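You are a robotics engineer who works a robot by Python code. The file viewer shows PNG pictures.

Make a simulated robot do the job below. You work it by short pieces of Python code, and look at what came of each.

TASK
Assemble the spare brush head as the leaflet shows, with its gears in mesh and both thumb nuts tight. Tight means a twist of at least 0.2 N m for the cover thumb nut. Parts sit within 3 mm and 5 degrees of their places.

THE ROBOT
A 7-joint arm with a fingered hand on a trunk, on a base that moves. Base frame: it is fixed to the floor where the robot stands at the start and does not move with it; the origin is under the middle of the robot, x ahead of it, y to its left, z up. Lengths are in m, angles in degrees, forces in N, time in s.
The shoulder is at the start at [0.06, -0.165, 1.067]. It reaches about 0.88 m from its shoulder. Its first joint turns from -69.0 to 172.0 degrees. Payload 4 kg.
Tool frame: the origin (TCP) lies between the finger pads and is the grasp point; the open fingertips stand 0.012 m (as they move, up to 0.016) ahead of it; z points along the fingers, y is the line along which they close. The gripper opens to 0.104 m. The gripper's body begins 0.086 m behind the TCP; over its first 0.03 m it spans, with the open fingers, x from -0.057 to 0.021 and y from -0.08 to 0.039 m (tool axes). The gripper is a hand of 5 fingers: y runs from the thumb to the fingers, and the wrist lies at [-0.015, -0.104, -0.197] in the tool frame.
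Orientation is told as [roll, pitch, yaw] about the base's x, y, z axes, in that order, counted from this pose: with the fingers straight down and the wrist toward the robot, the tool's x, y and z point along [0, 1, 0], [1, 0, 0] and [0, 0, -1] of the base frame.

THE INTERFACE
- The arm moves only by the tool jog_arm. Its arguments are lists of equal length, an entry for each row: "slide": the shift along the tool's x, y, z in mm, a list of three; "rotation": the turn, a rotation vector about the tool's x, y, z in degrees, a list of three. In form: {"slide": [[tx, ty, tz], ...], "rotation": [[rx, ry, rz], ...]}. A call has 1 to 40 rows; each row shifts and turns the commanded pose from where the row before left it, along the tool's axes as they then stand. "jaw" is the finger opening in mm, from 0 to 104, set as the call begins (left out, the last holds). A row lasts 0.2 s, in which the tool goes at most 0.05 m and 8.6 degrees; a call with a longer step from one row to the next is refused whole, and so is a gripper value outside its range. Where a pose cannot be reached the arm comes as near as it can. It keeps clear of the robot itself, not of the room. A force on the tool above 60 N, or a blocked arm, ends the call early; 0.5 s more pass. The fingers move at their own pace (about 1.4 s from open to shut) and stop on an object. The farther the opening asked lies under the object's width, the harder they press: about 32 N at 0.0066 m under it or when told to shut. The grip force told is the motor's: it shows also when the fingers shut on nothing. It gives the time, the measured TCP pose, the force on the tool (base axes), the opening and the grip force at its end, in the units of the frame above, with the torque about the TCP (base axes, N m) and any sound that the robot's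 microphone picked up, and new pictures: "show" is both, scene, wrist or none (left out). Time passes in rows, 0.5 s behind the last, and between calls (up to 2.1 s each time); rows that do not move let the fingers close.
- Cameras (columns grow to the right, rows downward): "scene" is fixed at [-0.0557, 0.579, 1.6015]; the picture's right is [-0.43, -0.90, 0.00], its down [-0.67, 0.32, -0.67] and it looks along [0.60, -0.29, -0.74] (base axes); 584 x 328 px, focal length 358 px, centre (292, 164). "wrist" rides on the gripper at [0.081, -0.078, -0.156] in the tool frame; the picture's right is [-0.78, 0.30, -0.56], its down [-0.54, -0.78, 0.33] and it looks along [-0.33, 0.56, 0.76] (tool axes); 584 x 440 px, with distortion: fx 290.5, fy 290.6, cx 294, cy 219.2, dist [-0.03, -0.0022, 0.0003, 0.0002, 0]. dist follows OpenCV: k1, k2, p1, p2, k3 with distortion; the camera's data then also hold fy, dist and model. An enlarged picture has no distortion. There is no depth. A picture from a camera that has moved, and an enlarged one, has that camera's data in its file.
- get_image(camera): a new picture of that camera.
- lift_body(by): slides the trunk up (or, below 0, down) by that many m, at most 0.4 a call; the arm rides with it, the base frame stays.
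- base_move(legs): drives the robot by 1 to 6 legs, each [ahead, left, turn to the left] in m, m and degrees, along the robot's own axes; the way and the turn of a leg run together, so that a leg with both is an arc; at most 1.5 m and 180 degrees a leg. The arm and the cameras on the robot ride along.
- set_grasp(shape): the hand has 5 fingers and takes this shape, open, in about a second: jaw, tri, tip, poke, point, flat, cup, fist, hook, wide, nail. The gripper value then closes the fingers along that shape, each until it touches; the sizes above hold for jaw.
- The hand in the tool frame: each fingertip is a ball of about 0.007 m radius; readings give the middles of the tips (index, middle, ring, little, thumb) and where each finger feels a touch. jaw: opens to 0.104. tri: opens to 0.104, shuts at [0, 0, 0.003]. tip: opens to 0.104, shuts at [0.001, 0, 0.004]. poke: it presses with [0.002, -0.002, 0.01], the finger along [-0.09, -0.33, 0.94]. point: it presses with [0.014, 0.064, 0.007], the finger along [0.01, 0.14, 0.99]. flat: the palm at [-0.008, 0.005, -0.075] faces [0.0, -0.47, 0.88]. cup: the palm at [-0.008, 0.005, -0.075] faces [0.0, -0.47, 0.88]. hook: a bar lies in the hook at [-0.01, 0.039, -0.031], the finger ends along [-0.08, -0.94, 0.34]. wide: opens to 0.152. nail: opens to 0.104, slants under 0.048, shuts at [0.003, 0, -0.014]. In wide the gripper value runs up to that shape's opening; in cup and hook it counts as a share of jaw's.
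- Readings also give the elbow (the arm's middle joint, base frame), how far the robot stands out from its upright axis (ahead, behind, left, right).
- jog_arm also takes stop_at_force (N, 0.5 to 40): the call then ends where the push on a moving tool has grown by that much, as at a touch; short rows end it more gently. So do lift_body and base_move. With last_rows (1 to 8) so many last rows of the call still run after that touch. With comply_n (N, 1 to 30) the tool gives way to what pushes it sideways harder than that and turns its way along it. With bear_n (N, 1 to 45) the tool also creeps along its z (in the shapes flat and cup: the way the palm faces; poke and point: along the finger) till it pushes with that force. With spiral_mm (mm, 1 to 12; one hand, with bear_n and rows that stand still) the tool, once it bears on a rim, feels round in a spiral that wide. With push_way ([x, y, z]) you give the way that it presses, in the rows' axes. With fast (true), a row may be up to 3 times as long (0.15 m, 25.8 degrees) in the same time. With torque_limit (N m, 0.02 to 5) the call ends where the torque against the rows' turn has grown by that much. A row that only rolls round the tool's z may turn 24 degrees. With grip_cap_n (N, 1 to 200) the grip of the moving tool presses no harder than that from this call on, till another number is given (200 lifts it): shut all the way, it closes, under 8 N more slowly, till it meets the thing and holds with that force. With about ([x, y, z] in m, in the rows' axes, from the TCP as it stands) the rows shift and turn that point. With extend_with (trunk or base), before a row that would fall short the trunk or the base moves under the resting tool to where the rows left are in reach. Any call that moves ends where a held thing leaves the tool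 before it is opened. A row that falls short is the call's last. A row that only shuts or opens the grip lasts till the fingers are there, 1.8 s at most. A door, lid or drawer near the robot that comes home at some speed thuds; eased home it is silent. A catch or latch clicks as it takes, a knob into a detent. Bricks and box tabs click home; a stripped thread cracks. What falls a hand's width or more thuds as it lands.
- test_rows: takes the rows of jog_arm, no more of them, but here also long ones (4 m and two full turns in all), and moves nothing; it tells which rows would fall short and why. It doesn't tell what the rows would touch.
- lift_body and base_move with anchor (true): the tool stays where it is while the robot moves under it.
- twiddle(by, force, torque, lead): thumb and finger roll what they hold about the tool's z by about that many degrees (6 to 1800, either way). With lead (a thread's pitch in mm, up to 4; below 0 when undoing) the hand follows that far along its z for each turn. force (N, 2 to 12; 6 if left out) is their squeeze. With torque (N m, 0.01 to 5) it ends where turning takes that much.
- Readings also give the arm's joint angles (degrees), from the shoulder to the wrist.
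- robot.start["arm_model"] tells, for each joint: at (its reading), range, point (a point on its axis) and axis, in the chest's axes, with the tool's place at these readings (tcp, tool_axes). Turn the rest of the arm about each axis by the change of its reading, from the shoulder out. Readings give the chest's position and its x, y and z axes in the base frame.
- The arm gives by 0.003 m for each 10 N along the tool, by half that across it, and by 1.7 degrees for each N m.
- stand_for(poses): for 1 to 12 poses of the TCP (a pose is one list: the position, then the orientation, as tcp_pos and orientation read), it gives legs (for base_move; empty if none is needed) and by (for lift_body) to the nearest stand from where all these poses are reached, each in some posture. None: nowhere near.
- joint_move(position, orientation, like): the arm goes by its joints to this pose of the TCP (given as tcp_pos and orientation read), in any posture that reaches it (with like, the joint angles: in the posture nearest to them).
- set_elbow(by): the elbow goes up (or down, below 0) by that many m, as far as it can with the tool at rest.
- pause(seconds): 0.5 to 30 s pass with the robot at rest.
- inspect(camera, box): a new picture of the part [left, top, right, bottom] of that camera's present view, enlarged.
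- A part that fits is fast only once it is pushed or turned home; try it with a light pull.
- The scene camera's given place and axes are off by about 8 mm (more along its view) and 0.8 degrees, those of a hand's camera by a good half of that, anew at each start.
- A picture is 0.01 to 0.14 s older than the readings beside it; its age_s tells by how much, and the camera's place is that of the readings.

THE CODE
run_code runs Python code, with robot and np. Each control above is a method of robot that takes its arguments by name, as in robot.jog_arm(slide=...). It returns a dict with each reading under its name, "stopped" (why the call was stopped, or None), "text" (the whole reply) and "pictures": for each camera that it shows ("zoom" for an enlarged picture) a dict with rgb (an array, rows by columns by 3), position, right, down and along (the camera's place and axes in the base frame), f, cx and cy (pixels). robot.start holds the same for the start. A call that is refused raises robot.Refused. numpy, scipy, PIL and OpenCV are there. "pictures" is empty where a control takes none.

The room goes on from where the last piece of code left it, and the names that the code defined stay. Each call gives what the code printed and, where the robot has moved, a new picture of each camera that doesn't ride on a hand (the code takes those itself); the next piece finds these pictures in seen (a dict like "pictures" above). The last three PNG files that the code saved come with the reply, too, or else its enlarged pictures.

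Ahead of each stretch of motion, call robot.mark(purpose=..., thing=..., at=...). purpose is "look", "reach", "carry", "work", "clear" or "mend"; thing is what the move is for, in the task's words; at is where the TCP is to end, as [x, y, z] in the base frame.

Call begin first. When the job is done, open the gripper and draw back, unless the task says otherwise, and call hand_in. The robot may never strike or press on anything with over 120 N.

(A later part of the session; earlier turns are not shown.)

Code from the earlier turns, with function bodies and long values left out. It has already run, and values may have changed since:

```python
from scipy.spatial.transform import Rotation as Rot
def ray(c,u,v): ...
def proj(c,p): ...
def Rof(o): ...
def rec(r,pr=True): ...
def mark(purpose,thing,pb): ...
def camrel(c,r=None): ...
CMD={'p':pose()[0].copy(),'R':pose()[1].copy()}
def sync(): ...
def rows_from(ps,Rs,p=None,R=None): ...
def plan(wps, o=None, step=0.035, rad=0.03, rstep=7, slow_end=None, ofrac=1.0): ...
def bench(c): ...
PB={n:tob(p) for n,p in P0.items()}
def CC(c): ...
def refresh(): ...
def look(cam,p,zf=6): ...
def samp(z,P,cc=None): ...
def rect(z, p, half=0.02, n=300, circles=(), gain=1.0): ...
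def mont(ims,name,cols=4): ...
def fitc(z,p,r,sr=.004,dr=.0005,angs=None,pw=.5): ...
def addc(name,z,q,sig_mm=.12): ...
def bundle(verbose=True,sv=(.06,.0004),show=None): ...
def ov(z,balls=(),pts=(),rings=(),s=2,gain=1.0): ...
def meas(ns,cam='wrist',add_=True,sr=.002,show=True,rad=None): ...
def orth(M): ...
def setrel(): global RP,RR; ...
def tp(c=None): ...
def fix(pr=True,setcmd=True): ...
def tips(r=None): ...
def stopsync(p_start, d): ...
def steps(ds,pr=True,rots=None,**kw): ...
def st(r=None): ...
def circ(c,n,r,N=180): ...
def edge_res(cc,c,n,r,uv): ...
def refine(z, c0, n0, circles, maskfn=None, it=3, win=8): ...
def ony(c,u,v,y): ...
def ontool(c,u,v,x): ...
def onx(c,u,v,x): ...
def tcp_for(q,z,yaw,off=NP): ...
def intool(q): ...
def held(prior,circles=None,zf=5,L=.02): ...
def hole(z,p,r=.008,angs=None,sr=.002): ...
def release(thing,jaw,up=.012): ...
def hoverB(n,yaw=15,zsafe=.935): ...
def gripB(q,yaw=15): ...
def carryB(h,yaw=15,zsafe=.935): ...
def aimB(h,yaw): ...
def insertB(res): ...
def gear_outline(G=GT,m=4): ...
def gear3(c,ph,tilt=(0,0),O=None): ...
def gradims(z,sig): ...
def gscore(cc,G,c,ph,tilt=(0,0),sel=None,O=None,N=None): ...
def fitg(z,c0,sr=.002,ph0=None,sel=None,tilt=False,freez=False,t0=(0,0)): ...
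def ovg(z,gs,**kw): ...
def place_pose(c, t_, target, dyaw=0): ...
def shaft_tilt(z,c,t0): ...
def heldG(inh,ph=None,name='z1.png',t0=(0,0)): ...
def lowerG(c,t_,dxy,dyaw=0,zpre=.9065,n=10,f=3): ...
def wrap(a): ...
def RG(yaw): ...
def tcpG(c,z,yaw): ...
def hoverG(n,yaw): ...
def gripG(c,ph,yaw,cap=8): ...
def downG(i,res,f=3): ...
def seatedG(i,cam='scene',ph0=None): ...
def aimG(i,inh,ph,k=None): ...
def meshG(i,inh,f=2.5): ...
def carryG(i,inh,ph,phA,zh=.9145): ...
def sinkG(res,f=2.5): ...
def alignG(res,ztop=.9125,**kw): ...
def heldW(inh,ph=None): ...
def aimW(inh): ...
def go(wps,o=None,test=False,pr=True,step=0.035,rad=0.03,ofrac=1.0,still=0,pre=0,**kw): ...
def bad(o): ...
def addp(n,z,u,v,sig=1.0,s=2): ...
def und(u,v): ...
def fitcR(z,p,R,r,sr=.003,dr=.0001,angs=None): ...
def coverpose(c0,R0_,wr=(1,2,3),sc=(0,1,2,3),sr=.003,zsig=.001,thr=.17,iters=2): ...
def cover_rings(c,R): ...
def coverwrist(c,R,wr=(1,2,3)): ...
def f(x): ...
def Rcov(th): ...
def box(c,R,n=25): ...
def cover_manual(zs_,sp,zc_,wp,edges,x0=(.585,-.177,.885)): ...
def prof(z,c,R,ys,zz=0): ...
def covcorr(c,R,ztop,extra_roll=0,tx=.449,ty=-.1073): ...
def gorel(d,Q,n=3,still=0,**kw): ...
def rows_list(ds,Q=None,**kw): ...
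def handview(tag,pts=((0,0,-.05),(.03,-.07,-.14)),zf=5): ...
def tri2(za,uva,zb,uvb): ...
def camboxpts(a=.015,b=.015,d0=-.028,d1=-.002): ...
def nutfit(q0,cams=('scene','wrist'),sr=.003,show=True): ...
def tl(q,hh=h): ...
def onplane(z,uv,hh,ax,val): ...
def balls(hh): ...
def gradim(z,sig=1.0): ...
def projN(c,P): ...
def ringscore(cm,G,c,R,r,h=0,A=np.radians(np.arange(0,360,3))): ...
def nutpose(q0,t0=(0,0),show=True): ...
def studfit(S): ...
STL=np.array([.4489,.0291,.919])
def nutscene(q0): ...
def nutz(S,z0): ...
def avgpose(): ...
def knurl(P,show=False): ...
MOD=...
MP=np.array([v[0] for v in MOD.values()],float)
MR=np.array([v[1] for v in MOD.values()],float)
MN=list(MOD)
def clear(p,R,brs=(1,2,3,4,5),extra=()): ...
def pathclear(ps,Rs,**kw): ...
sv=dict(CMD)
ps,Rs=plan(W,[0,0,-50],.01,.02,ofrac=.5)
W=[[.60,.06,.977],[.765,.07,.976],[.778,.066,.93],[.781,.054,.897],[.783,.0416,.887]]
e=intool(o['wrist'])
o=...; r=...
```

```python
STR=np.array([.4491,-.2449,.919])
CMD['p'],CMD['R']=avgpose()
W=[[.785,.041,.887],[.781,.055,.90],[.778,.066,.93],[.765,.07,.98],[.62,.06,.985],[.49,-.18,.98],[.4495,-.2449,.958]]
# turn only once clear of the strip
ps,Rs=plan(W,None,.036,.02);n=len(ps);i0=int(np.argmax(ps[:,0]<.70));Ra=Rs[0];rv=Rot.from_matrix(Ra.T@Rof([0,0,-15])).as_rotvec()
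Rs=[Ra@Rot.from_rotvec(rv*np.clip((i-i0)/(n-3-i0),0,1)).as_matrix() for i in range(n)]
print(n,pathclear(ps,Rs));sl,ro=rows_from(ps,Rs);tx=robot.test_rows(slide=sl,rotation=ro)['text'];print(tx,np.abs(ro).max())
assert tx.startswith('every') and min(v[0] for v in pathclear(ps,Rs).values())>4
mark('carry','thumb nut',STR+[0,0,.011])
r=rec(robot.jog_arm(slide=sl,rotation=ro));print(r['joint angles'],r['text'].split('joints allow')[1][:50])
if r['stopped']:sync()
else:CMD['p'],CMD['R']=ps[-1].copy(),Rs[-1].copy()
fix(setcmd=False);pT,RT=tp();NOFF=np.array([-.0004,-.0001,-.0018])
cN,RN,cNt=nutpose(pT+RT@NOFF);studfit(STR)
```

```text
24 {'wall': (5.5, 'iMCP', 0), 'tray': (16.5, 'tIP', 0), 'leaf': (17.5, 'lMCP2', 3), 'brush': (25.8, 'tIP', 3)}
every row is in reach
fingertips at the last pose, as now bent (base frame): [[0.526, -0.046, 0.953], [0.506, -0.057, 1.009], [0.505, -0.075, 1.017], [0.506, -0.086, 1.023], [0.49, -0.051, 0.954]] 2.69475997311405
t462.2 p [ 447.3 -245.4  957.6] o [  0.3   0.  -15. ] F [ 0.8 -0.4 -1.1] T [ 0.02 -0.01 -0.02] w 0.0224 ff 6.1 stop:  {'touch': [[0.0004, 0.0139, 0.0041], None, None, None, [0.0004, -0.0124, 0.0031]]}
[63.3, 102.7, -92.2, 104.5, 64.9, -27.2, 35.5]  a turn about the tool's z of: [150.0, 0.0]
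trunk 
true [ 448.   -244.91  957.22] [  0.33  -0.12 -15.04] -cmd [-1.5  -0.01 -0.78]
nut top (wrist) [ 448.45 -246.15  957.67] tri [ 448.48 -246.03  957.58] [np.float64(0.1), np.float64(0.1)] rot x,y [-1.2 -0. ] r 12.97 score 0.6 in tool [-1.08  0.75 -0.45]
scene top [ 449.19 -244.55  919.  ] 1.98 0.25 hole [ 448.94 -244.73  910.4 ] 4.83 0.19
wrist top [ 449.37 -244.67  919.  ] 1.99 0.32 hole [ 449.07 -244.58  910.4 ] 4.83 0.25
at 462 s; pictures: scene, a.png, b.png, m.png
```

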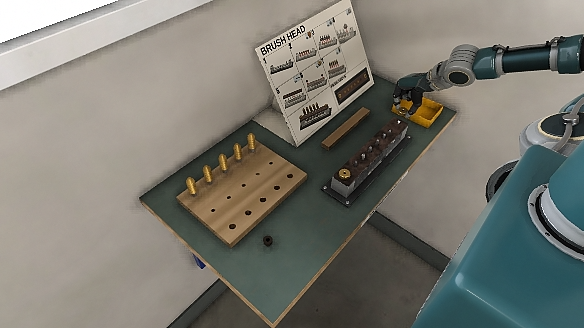

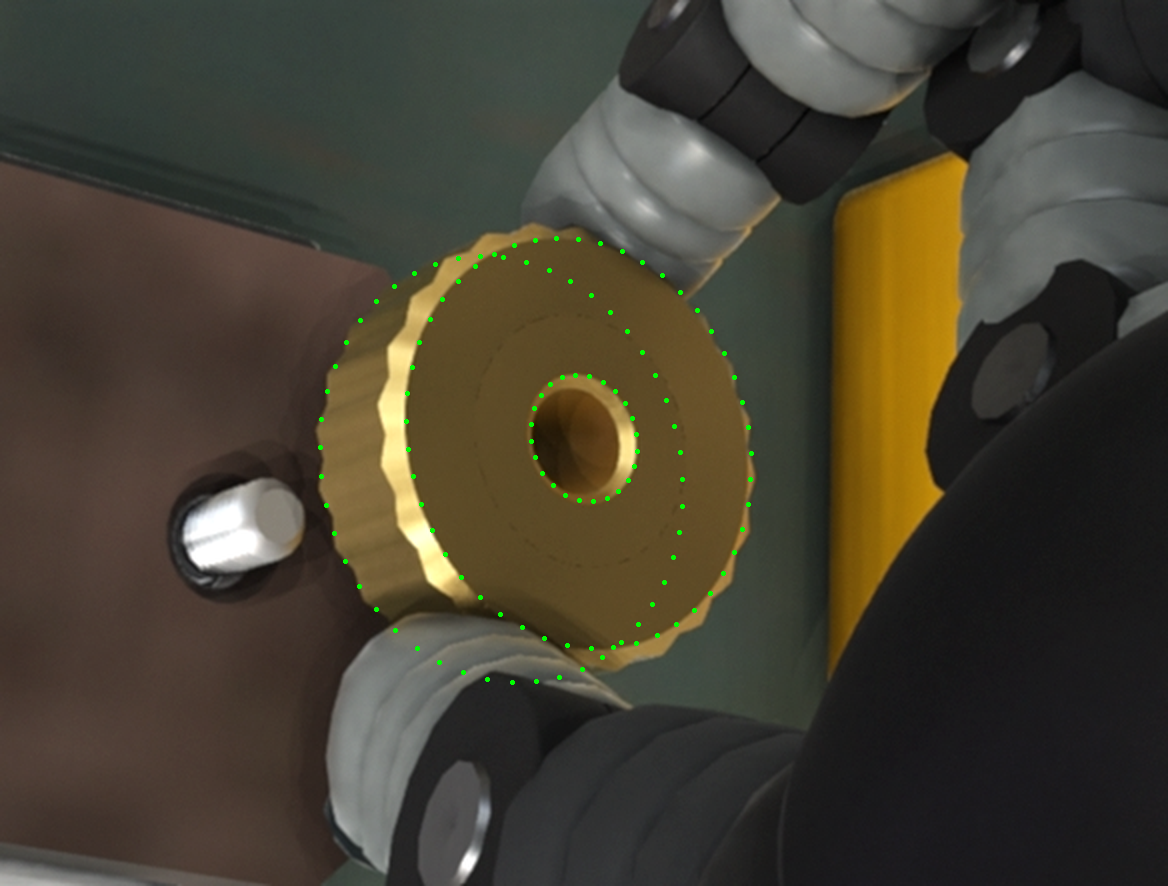

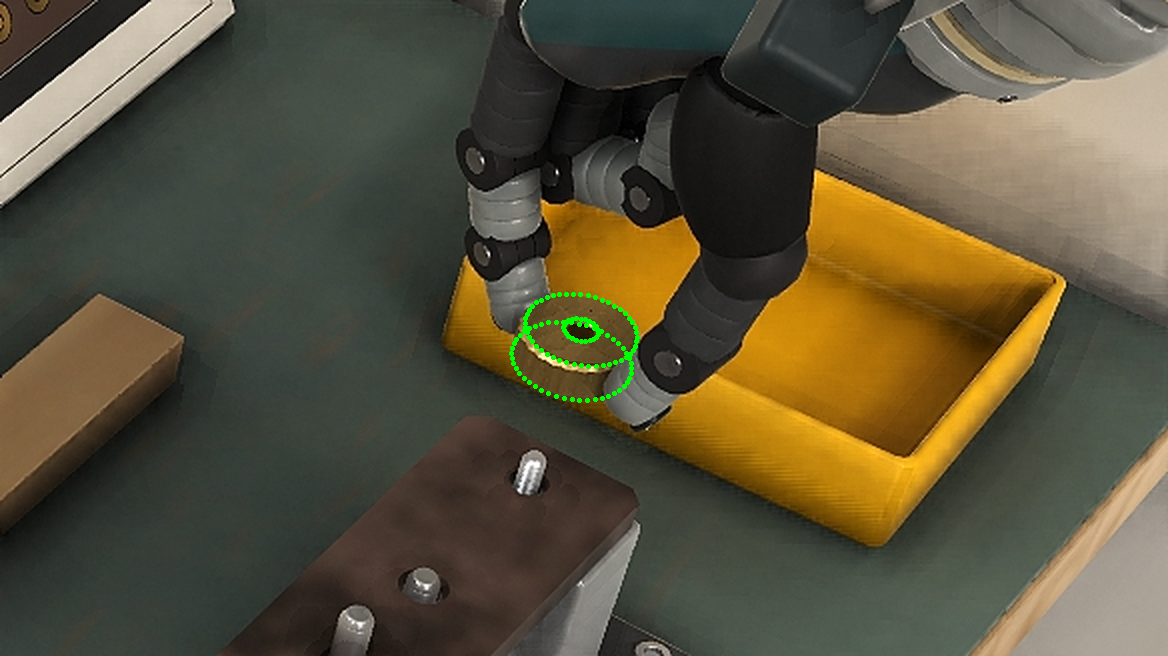

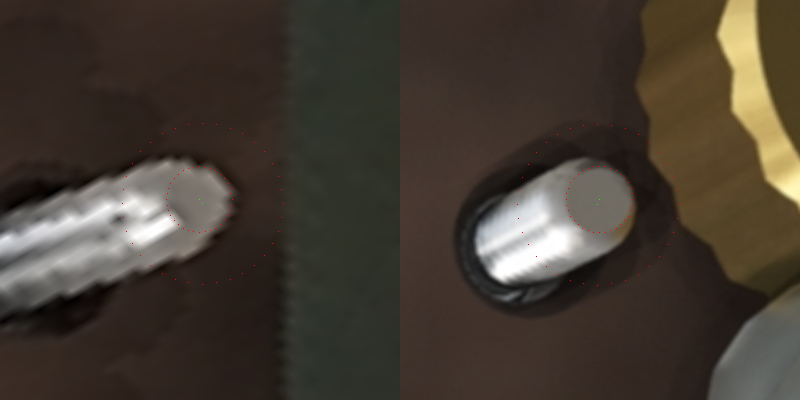

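```python
STR=np.array([.4492,-.2446,.919]);NOFF=np.array([-.0008,.0005,-.0009])
bot=cNt-RN[:,2]*.0155;d=STR+[0,0,.003]-bot;print(d)
r=rows_list([[d[0]*.6,d[1]*.6,d[2]*.3],[d[0]*.4,d[1]*.4,d[2]*.4],[0,0,d[2]*.2],[0,0,d[2]*.1]])
pA,RA=avgpose();q0=pA+RA@NOFF;q,z=nutscene(q0);print('by pose',np.round(q0*1000,2),'scene',np.round(q*1000,2))
cN,RN,cNt=nutpose(tp()[0]+tp()[1]@NOFF)
```

```text
[ 0.0007  0.0017 -0.0201]
t463.3 p [ 448.5 -243.7  936.9] o [  0.3   0.  -15. ] F [ 0.4 -0.5 -0.8] T [ 0.02 -0.01 -0.02] w 0.0224 ff 6.1 stop:  {'touch': [[0.0003, 0.014, 0.0043], None, None, None, [0.0004, -0.0128, 0.0034]]}
by pose [ 448.35 -244.17  938.07] scene [ 448.87 -243.63  938.07]
nut top (wrist) [ 448.11 -244.    937.98] tri [ 448.43 -243.83  938.  ] [np.float64(0.4), np.float64(0.4)] rot x,y [-1.5  0.5] r 12.94 score 0.592 in tool [-1.01  0.71 -0.55]
at 463 s; pictures: scene, a.png, b.png
```

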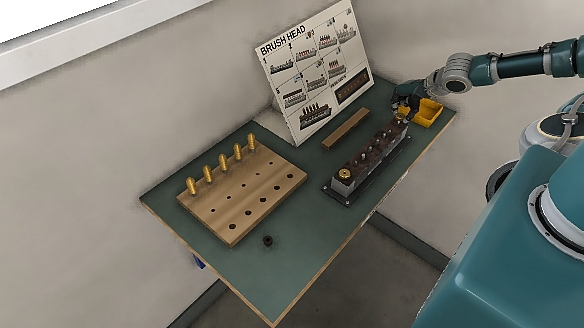

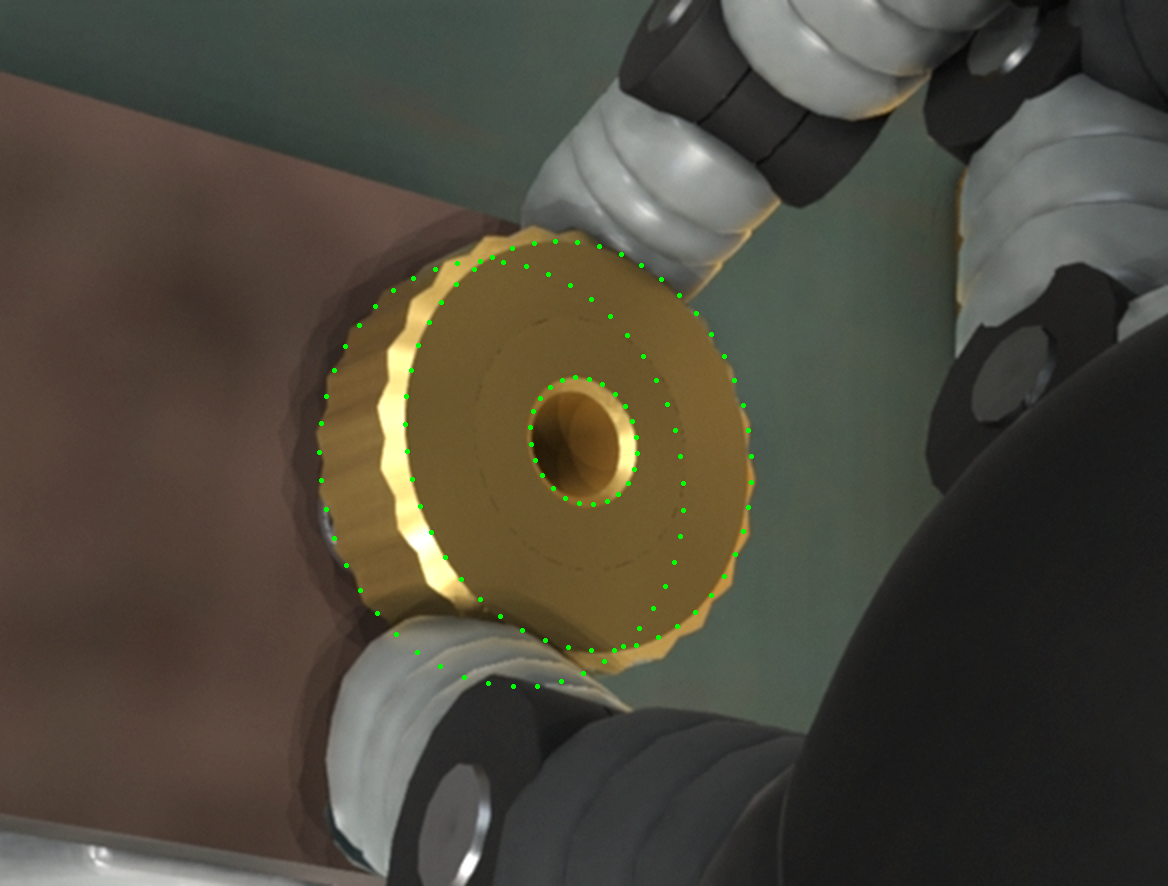

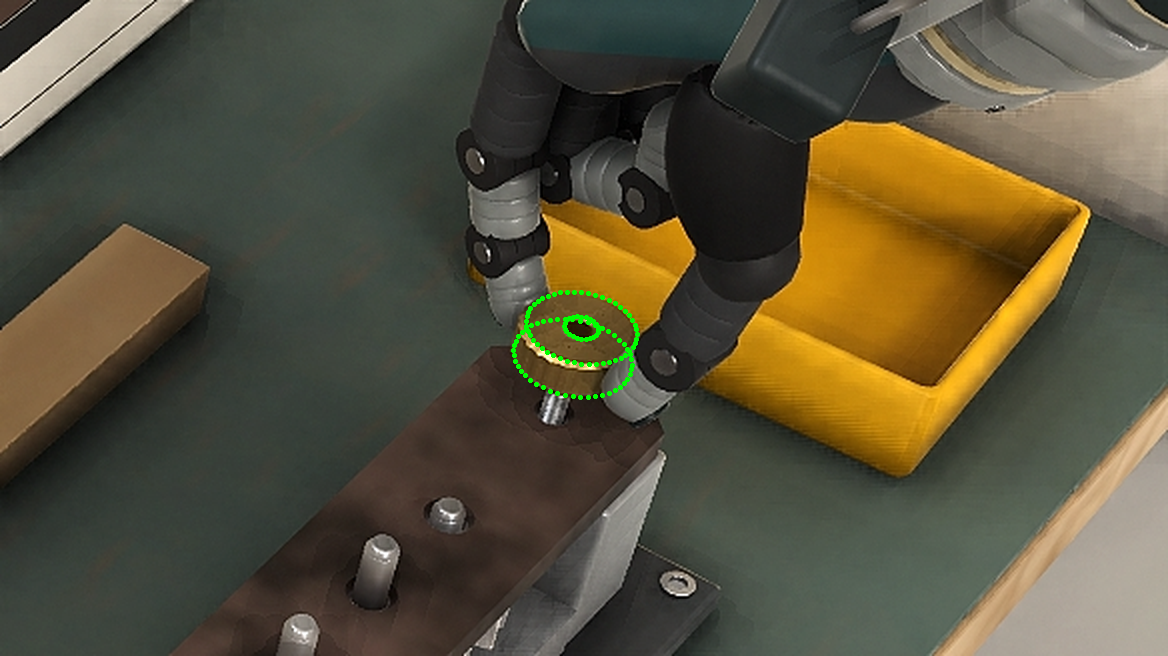

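```python
r=rows_list([[.0005,-.0004,-.0015]]+[[0,0,-.0015]]*6,stop_at_force=2)
pA,RA=avgpose();q0=pA+RA@NOFF;q,z=nutscene(q0);print('by pose',np.round(q0*1000,2),'scene',np.round(q*1000,2));P=nutz(STR,q0[2])
cN,RN,cNt=nutpose(tp()[0]+tp()[1]@NOFF)
```

```text
t465.2 p [ 448.5 -244.3  930.7] o [  0.3   0.  -15. ] F [ 0.2 -1.  -2.4] T [ 0.    0.01 -0.01] w 0.0217 ff 6.3 stop: stopped in row 7: the force on the tool changed by as much as was asked; the commanded pos {'touch': [[-0.0003, 0.0139, 0.0043], None, None, None, [0.0003, -0.0134, 0.0022]]}
by pose [ 448.91 -245.39  931.01] scene [ 448.85 -243.26  931.01]
nut top on stud axis [ 448.9  -244.7   929.69] 0.22
nut top (wrist) [ 449.56 -247.21  927.83] tri [ 449.82 -247.06  927.76] [np.float64(0.3), np.float64(0.3)] rot x,y [-1.1 -0.4] r 13.07 score 0.578 in tool [-2.29  1.44  1.69]
at 465 s; pictures: scene, a.png, b.png
```

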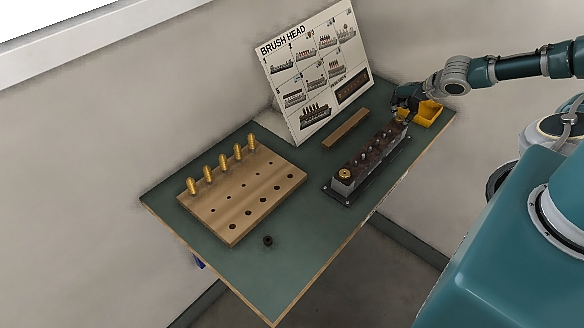

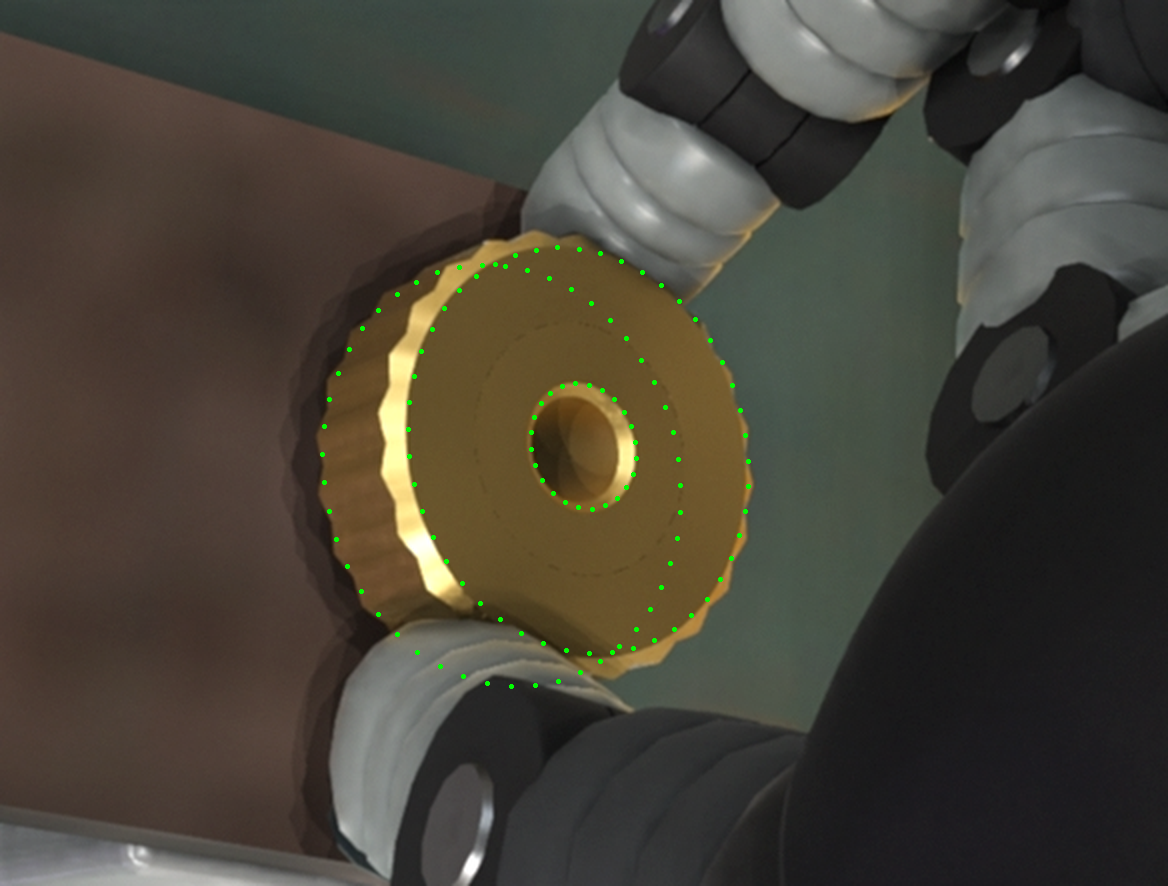

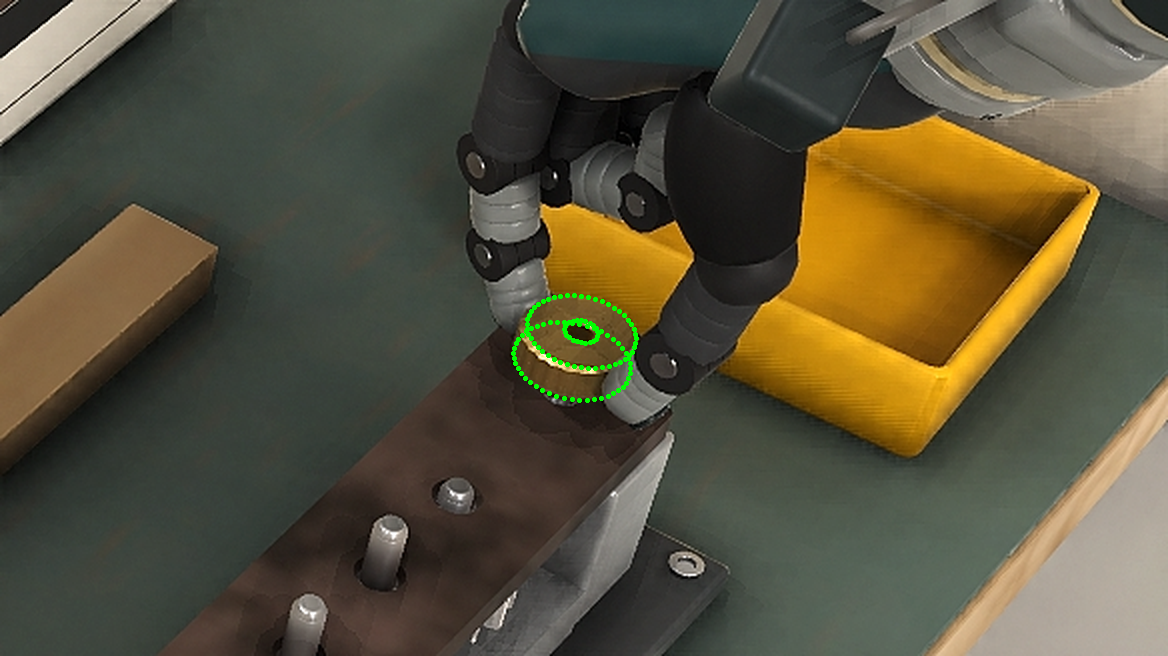

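```python
mark('work','thumb nut',np.r_[STR[:2],.926])
r=rec(robot.twiddle(by=1250,lead=1.3,force=6,torque=0.08));print(r['stopped'],r['fingertips'])
CMD['p'],CMD['R']=avgpose();print(CMD['p'])
P=nutz(STR,.9265)
ov(look('wrist',P,3.5),gain=1.2).save('a.png');ov(look('scene',P,6),gain=1.2).save('b.png')
```

```text
t518.7 p [ 449.2 -243.8  926.9] o [  0.3   0.  -15. ] F [-0.5 -0.7  0.7] T [ 0.01  0.01 -0.01] w 0.0318 ff 0.0 stop: the twist at the wrist rose to the torque asked for {'fingers rolled': 1069.0, 'strokes': 27}
the twist at the wrist rose to the torque asked for [[-0.0003, 0.0235, 0.0038], [-0.0079, -0.0011, -0.0513], [-0.0244, -0.0063, -0.0583], [-0.0375, -0.0061, -0.0646], [0.0, -0.0238, 0.0036]]
[ 0.4495 -0.2439  0.9269]
nut top on stud axis [ 449.08 -244.64  925.79] 0.24
at 519 s; pictures: scene, a.png, b.png
```

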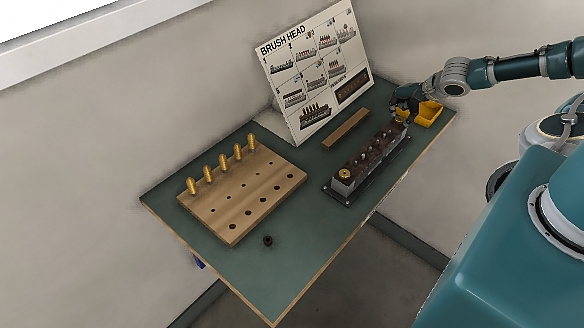

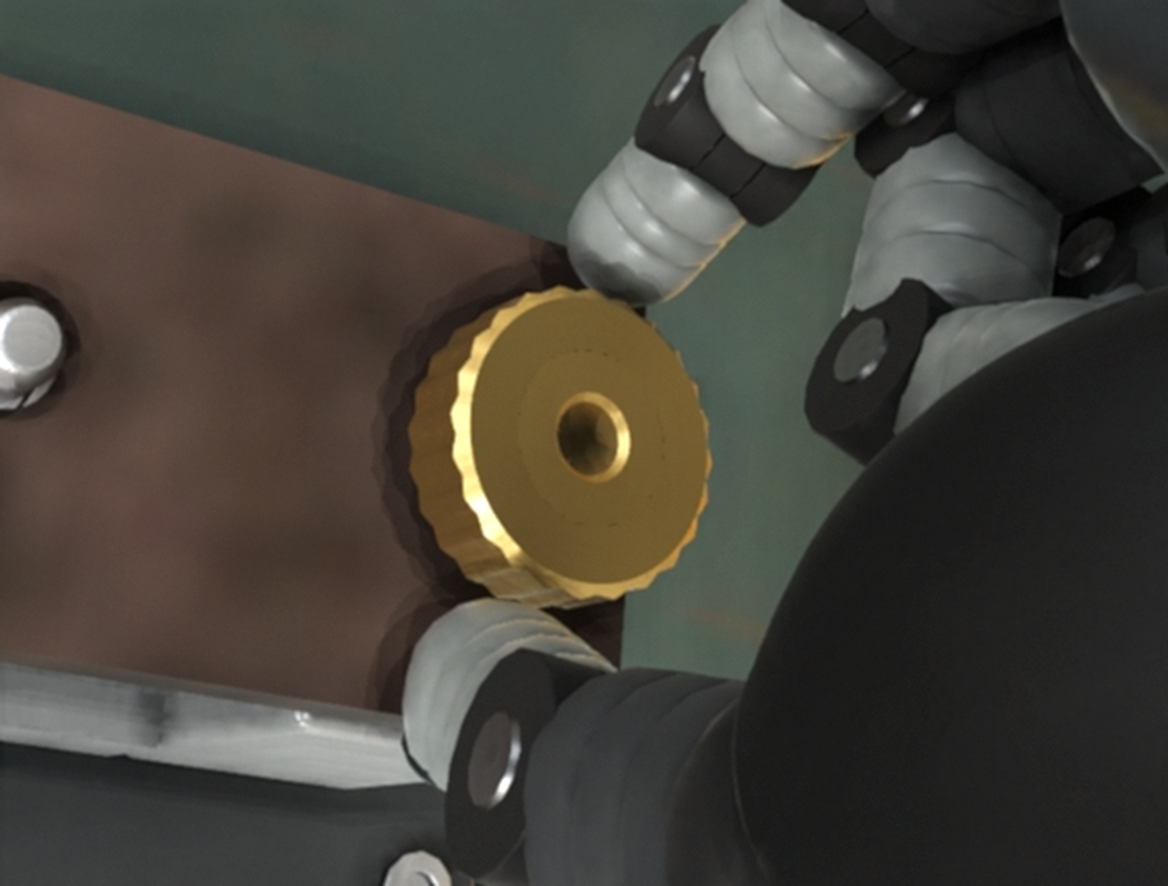

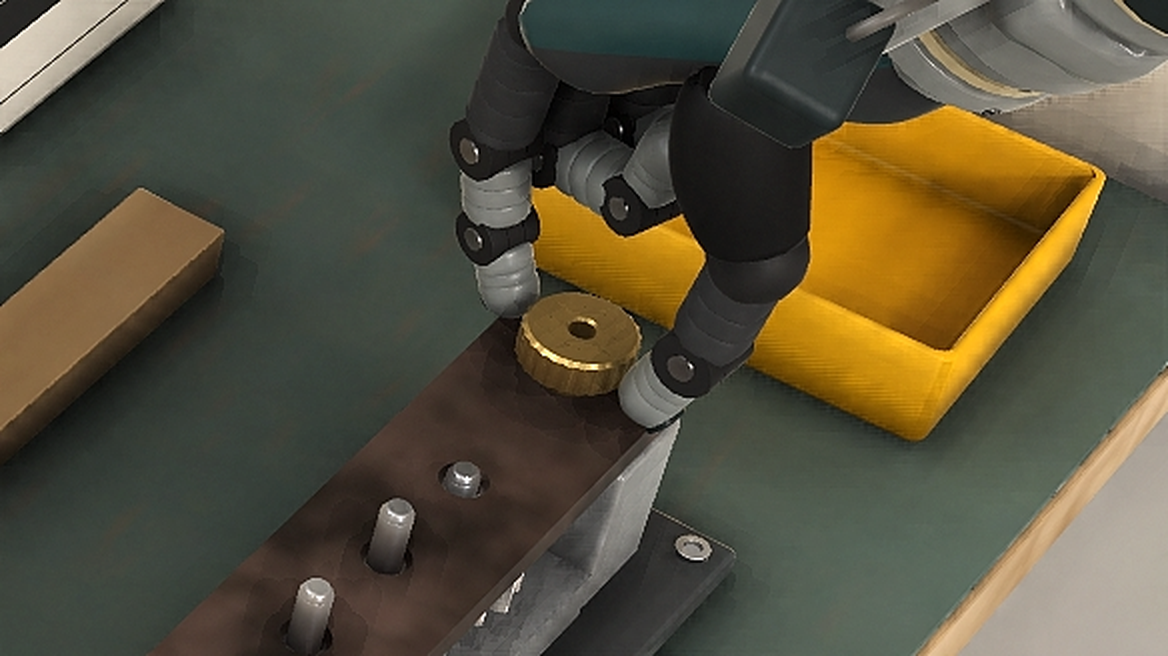

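```python
mark('work','thumb nut',np.r_[STR[:2],.9257])
r=rec(robot.set_grasp(shape='tri'))
r=rows_list([[-.0003,-.0007,-.001]]+[[0,0,0]]*9,jaw=0,grip_cap_n=25);print(r['fingertips'])
k=knurl(P);fix(setcmd=False);k=knurl(P);print(k[:2])
ok=r.get('touch') and sum(t is not None for t in r['touch'])==3 and r['gripper_width']>.012
tx=robot.test_rows(slide=[[0,0,0]]*28,rotation=[[0,0,3]]*28)['text'];print(tx)
if ok and tx.startswith('every'):
    r=rec(robot.jog_arm(slide=[[0,0,0]]*28,rotation=[[0,0,3]]*28,torque_limit=.3));print(r['fingertips'],r['joint angles'],r['text'][:200])
CMD['p'],CMD['R']=avgpose()
k=knurl(P);print(k[:2]);rect(k[2],k[3],.02,600).save('b.png')
ov(look('wrist',P,3.5),gain=1.2).save('a.png')
```

```text
t519.6 p [ 449.4 -243.5  926.9] o [  0.3   0.  -15. ] F [-0.3  0.5  0. ] T [ 0.   -0.02  0.02] w 0.0953 ff 0.0 stop:  {}
t522.2 p [ 449.3 -243.5  925.9] o [  0.3   0.  -15. ] F [ 0.7  0.2 -0.4] T [-0.01  0.   -0.01] w 0.0311 ff 0.0 stop:  {'mean force': [0.03, 0.12, -0.17], 'touch': [[0.0061, 0.0128, 0.0041], None, None, None, None]}
[[0.0078, 0.0178, 0.0048], [-0.0087, 0.0221, 0.0042], [-0.0251, -0.0076, -0.0554], [-0.0356, -0.0075, -0.0611], [0.0005, -0.0249, 0.0028]]
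true [ 449.45 -243.77  926.06] [  0.19  -0.22 -15.08] -cmd [0.29 0.87 0.2 ]
(12.1, 1.9)
every row is in reach
fingertips at the last pose, as now bent (base frame): [[0.522, -0.062, 0.92], [0.505, -0.068, 0.921], [0.483, -0.047, 0.98], [0.472, -0.049, 0.986], [0.504, -0.027, 0.922]]
(12.0, 1.9)
at 522 s; pictures: scene, b.png, a.png
```

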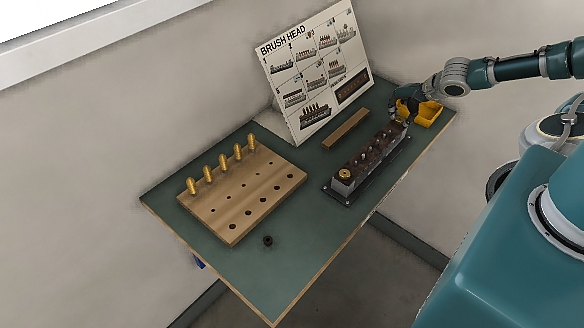

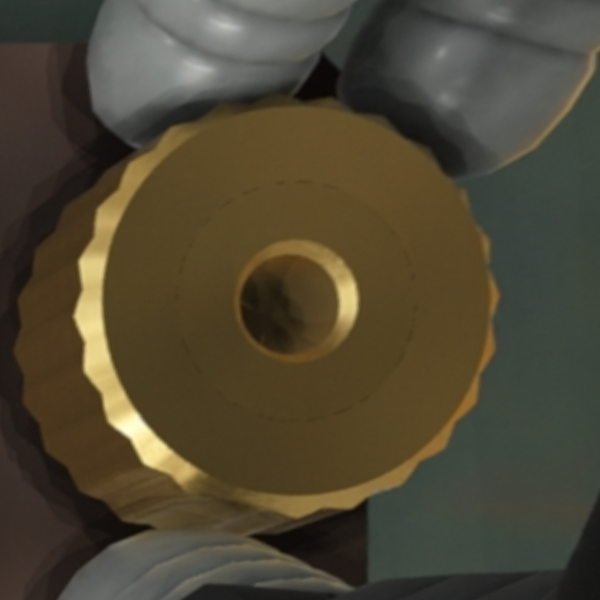

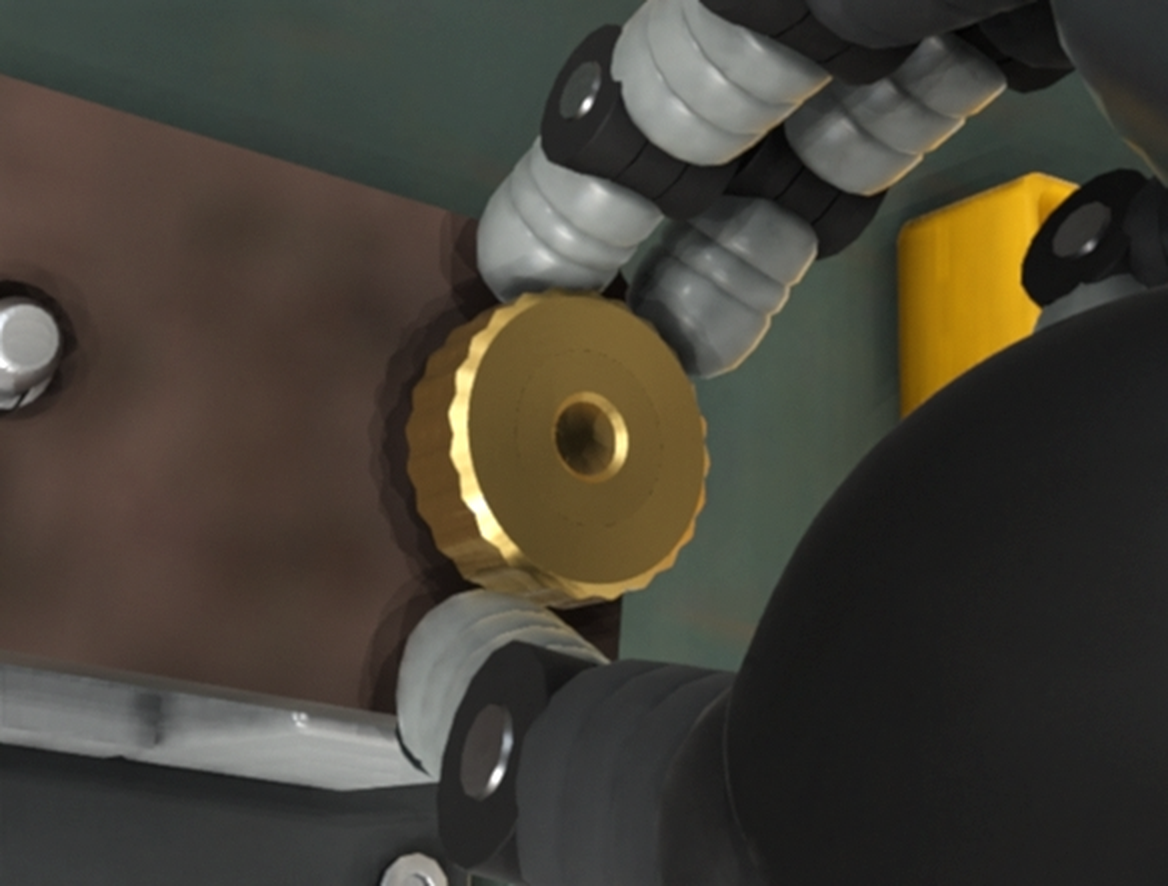

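```python
r=rec(robot.jog_arm(slide=[[0,0,0]]*3,rotation=[[0,0,0]]*3,jaw=0));print(r['fingertips'])
ok=r.get('touch') and sum(t is not None for t in r['touch'])==3 and r['gripper_width']>.012
if ok:
    r=rec(robot.jog_arm(slide=[[0,0,0]]*28,rotation=[[0,0,3]]*28,torque_limit=.3));print(r['fingertips'],r['joint angles'],r['text'][:200])
CMD['p'],CMD['R']=avgpose()
k=knurl(P);print(k[:2]);rect(k[2],k[3],.02,600).save('b.png')
ov(look('wrist',P,3.5),gain=1.2).save('a.png')
```

```text
t523.6 p [ 449.4 -243.8  925.7] o [  0.3   0.  -15.1] F [-0.3  1.2 -0.1] T [ 0.01 -0.07 -0.08] w 0.018 ff 21.3 stop:  {'mean force': [0.71, -0.32, 0.29], 'touch': [[0.0083, 0.012, 0.0045], [-0.0069, 0.0113, 0.0028], None, None, [0.0003, -0.0139, 0.0037]]}
[[0.0101, 0.0148, 0.0036], [-0.0109, 0.0147, 0.003], [-0.0251, -0.0066, -0.0621], [-0.0365, -0.0076, -0.067], [0.0008, -0.0177, 0.0035]]
t530.9 p [ 452.9 -250.1  926.3] o [  0.8  -0.1 -99.1] F [ 13.6 -15.3   0.4] T [-0.06 -0.04  0.18] w 0.0086 ff 24.9 stop:  {'touch': [None, [-0.0104, 0.008, 0.004], None, None, [0.0091, 0.0024, 0.0005]]}
[[0.0069, 0.009, 0.0035], [-0.0102, 0.0126, 0.005], [-0.0245, -0.005, -0.0657], [-0.038, -0.0051, -0.0708], [0.0131, 0.004, -0.0038]] [66.7, 82.7, -92.3, 100.8, 49.2, -86.3, 128.0] clock: 530.9
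tcp_pos: [0.5148, -0.0515, 0.9263]
orientation: [0.8, -0.1, -75.9]
wrist_force: [18.5, -8.7, 0.4]
torque: [-0.04, -0.06, 0.18]
gripper_width: 0.0086
finger_force: 24.9
shape: tri
fingerti
(14.8, 2.0)
at 531 s; pictures: scene, b.png, a.png
```

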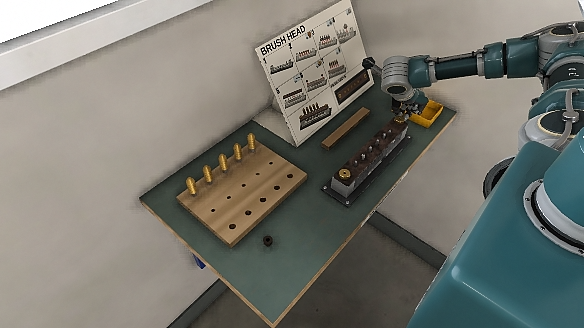

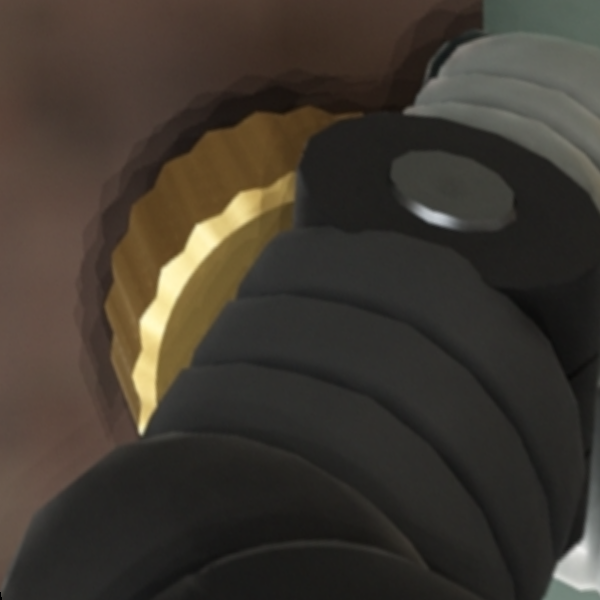

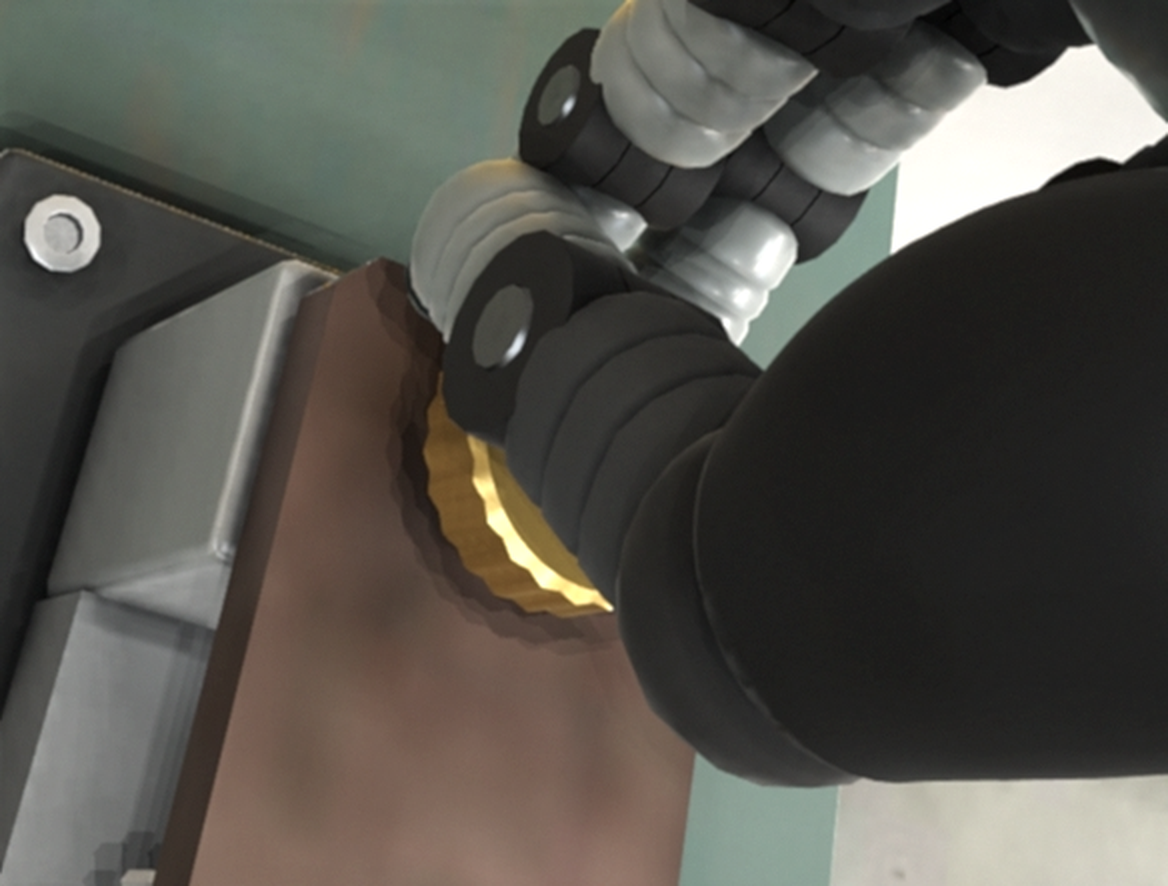

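```python
CMD['p']=np.array([.4492,-.2442,.9257]);CMD['R']=Rof([.3,0,-99])
mark('mend','thumb nut',np.r_[STR[:2],.94])
r=rows_list([[.001,-.001,.004],[0,0,.006],[0,0,.005],[0,0,0]],jaw=42)
print(r['fingertips'])
CMD['p'],CMD['R']=avgpose();print(CMD['p'])
P=nutz(STR,.926)
ov(look('wrist',P,3.5),gain=1.2).save('a.png');ov(look('scene',P,6),gain=1.2).save('b.png')
k=knurl(P);print(k[:2])
```

```text
t532.8 p [ 449.2 -245.8  941.9] o [  0.2   0.3 -98.9] F [ 0.3 -0.5 -0.2] T [ 0.01 -0.   -0.01] w 0.0428 ff 0.3 stop:  {}
[[0.009, 0.028, 0.0046], [-0.0084, 0.0279, 0.0031], [-0.0249, -0.0078, -0.0557], [-0.037, -0.0077, -0.062], [0.0002, -0.0294, 0.0028]]
[ 0.4493 -0.2463  0.9417]
nut top on stud axis [ 449.25 -244.58  925.79] 0.23
(1.1, 1.6)
at 533 s; pictures: scene, a.png, b.png
```

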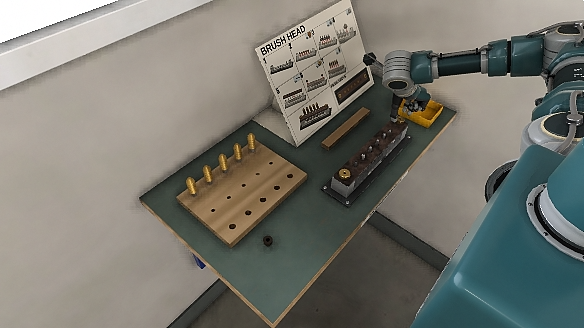

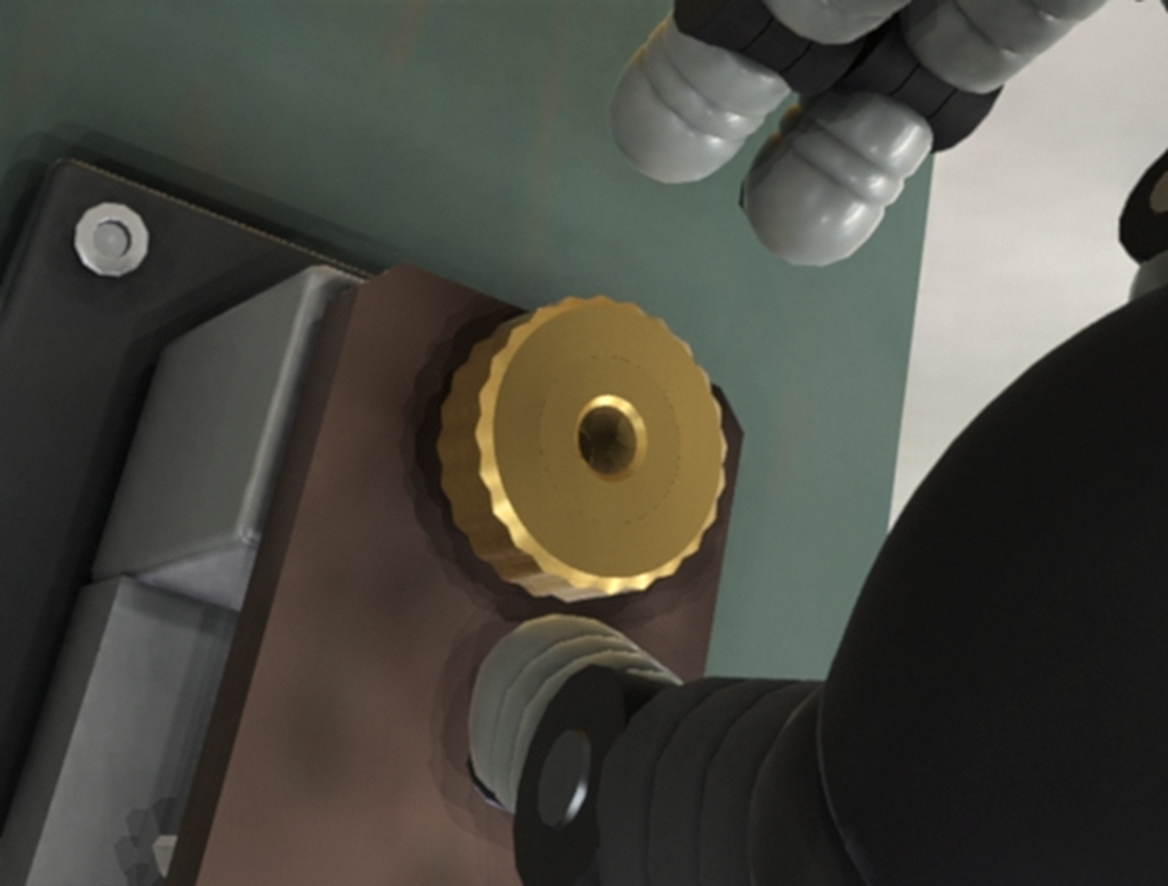

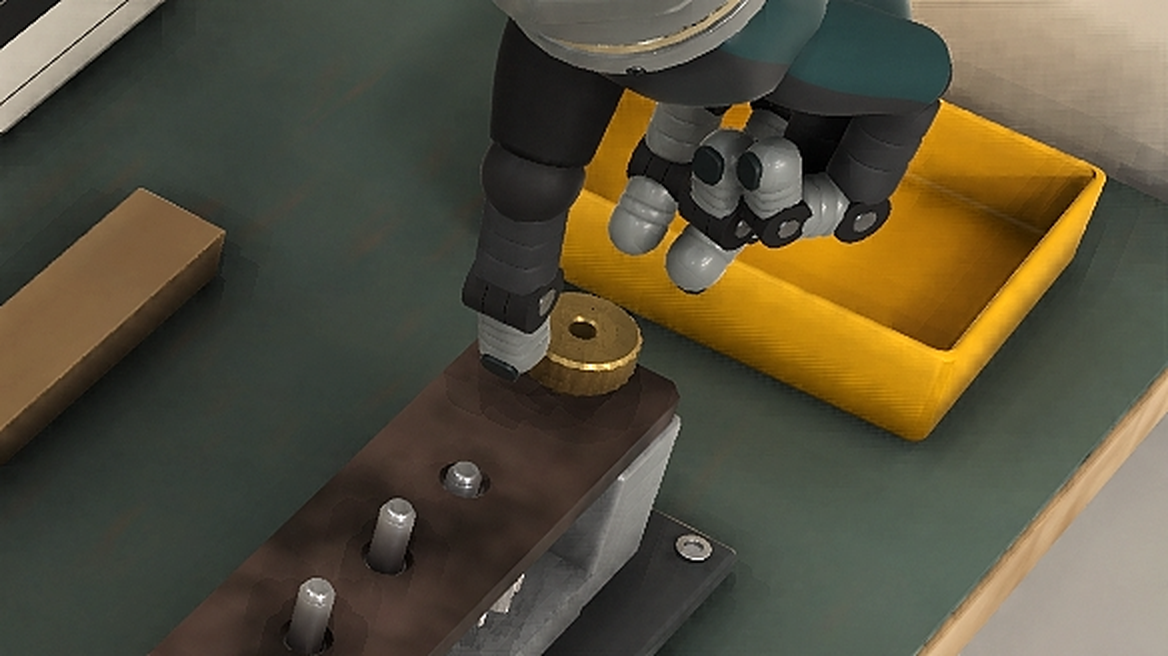

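```python
tgt=np.r_[STR[:2],.9252]
r=go([np.r_[STR[:2],.936],tgt],o=[0,0,-40],step=.01,rad=.003,ofrac=.8,jaw=38);print(r['joint angles'],r['fingertips'])
fix(setcmd=False);pA,RA=avgpose();print(pA)
o=nutfit(P,cams=('wrist',),show=False);print('nut in tool',intool(o['wrist']),np.round(RA.T@(P-pA)*1000,2))
# depth-free: nut's hole on the plane that the averaged height gives
z=look('wrist',P,6);q,_,_=fitc(z,P,.004,sr=.003,dr=.0001);o_,d_=ray(CC(z),*proj(CC(z),q));zz=P[2]+(tp()[0][2]-pA[2]);print(intool(o_+d_*(zz-o_[2])/d_[2]))
```

```text
t536.1 p [ 449.6 -243.8  924.5] o [ -0.4   0.2 -39.8] F [0.6 0.3 0.7] T [-0.02 -0.01  0.01] w 0.0374 ff 0.0 stop:  {}
[61.4, 97.0, -93.5, 107.5, 38.6, -43.7, 81.7] [[0.0075, 0.0262, 0.0044], [-0.0088, 0.0263, 0.004], [-0.0254, -0.0067, -0.0551], [-0.0362, -0.0079, -0.0616], [-0.0006, -0.027, 0.0039]]
true [ 450.15 -244.64  923.87] [ -0.36   0.05 -40.01] -cmd [ 0.95 -0.04 -1.33]
[ 0.4499 -0.2442  0.9242]
wrist [ 447.44 -245.01  925.79] 3.98 0.4
nut in tool [-2.04 -1.84 -1.9 ] [-0.68 -0.26 -1.6 ]
[-2.21 -1.7  -1.59]
at 536 s; pictures: scene, 1043_zoom.png, 1044_zoom.png
```

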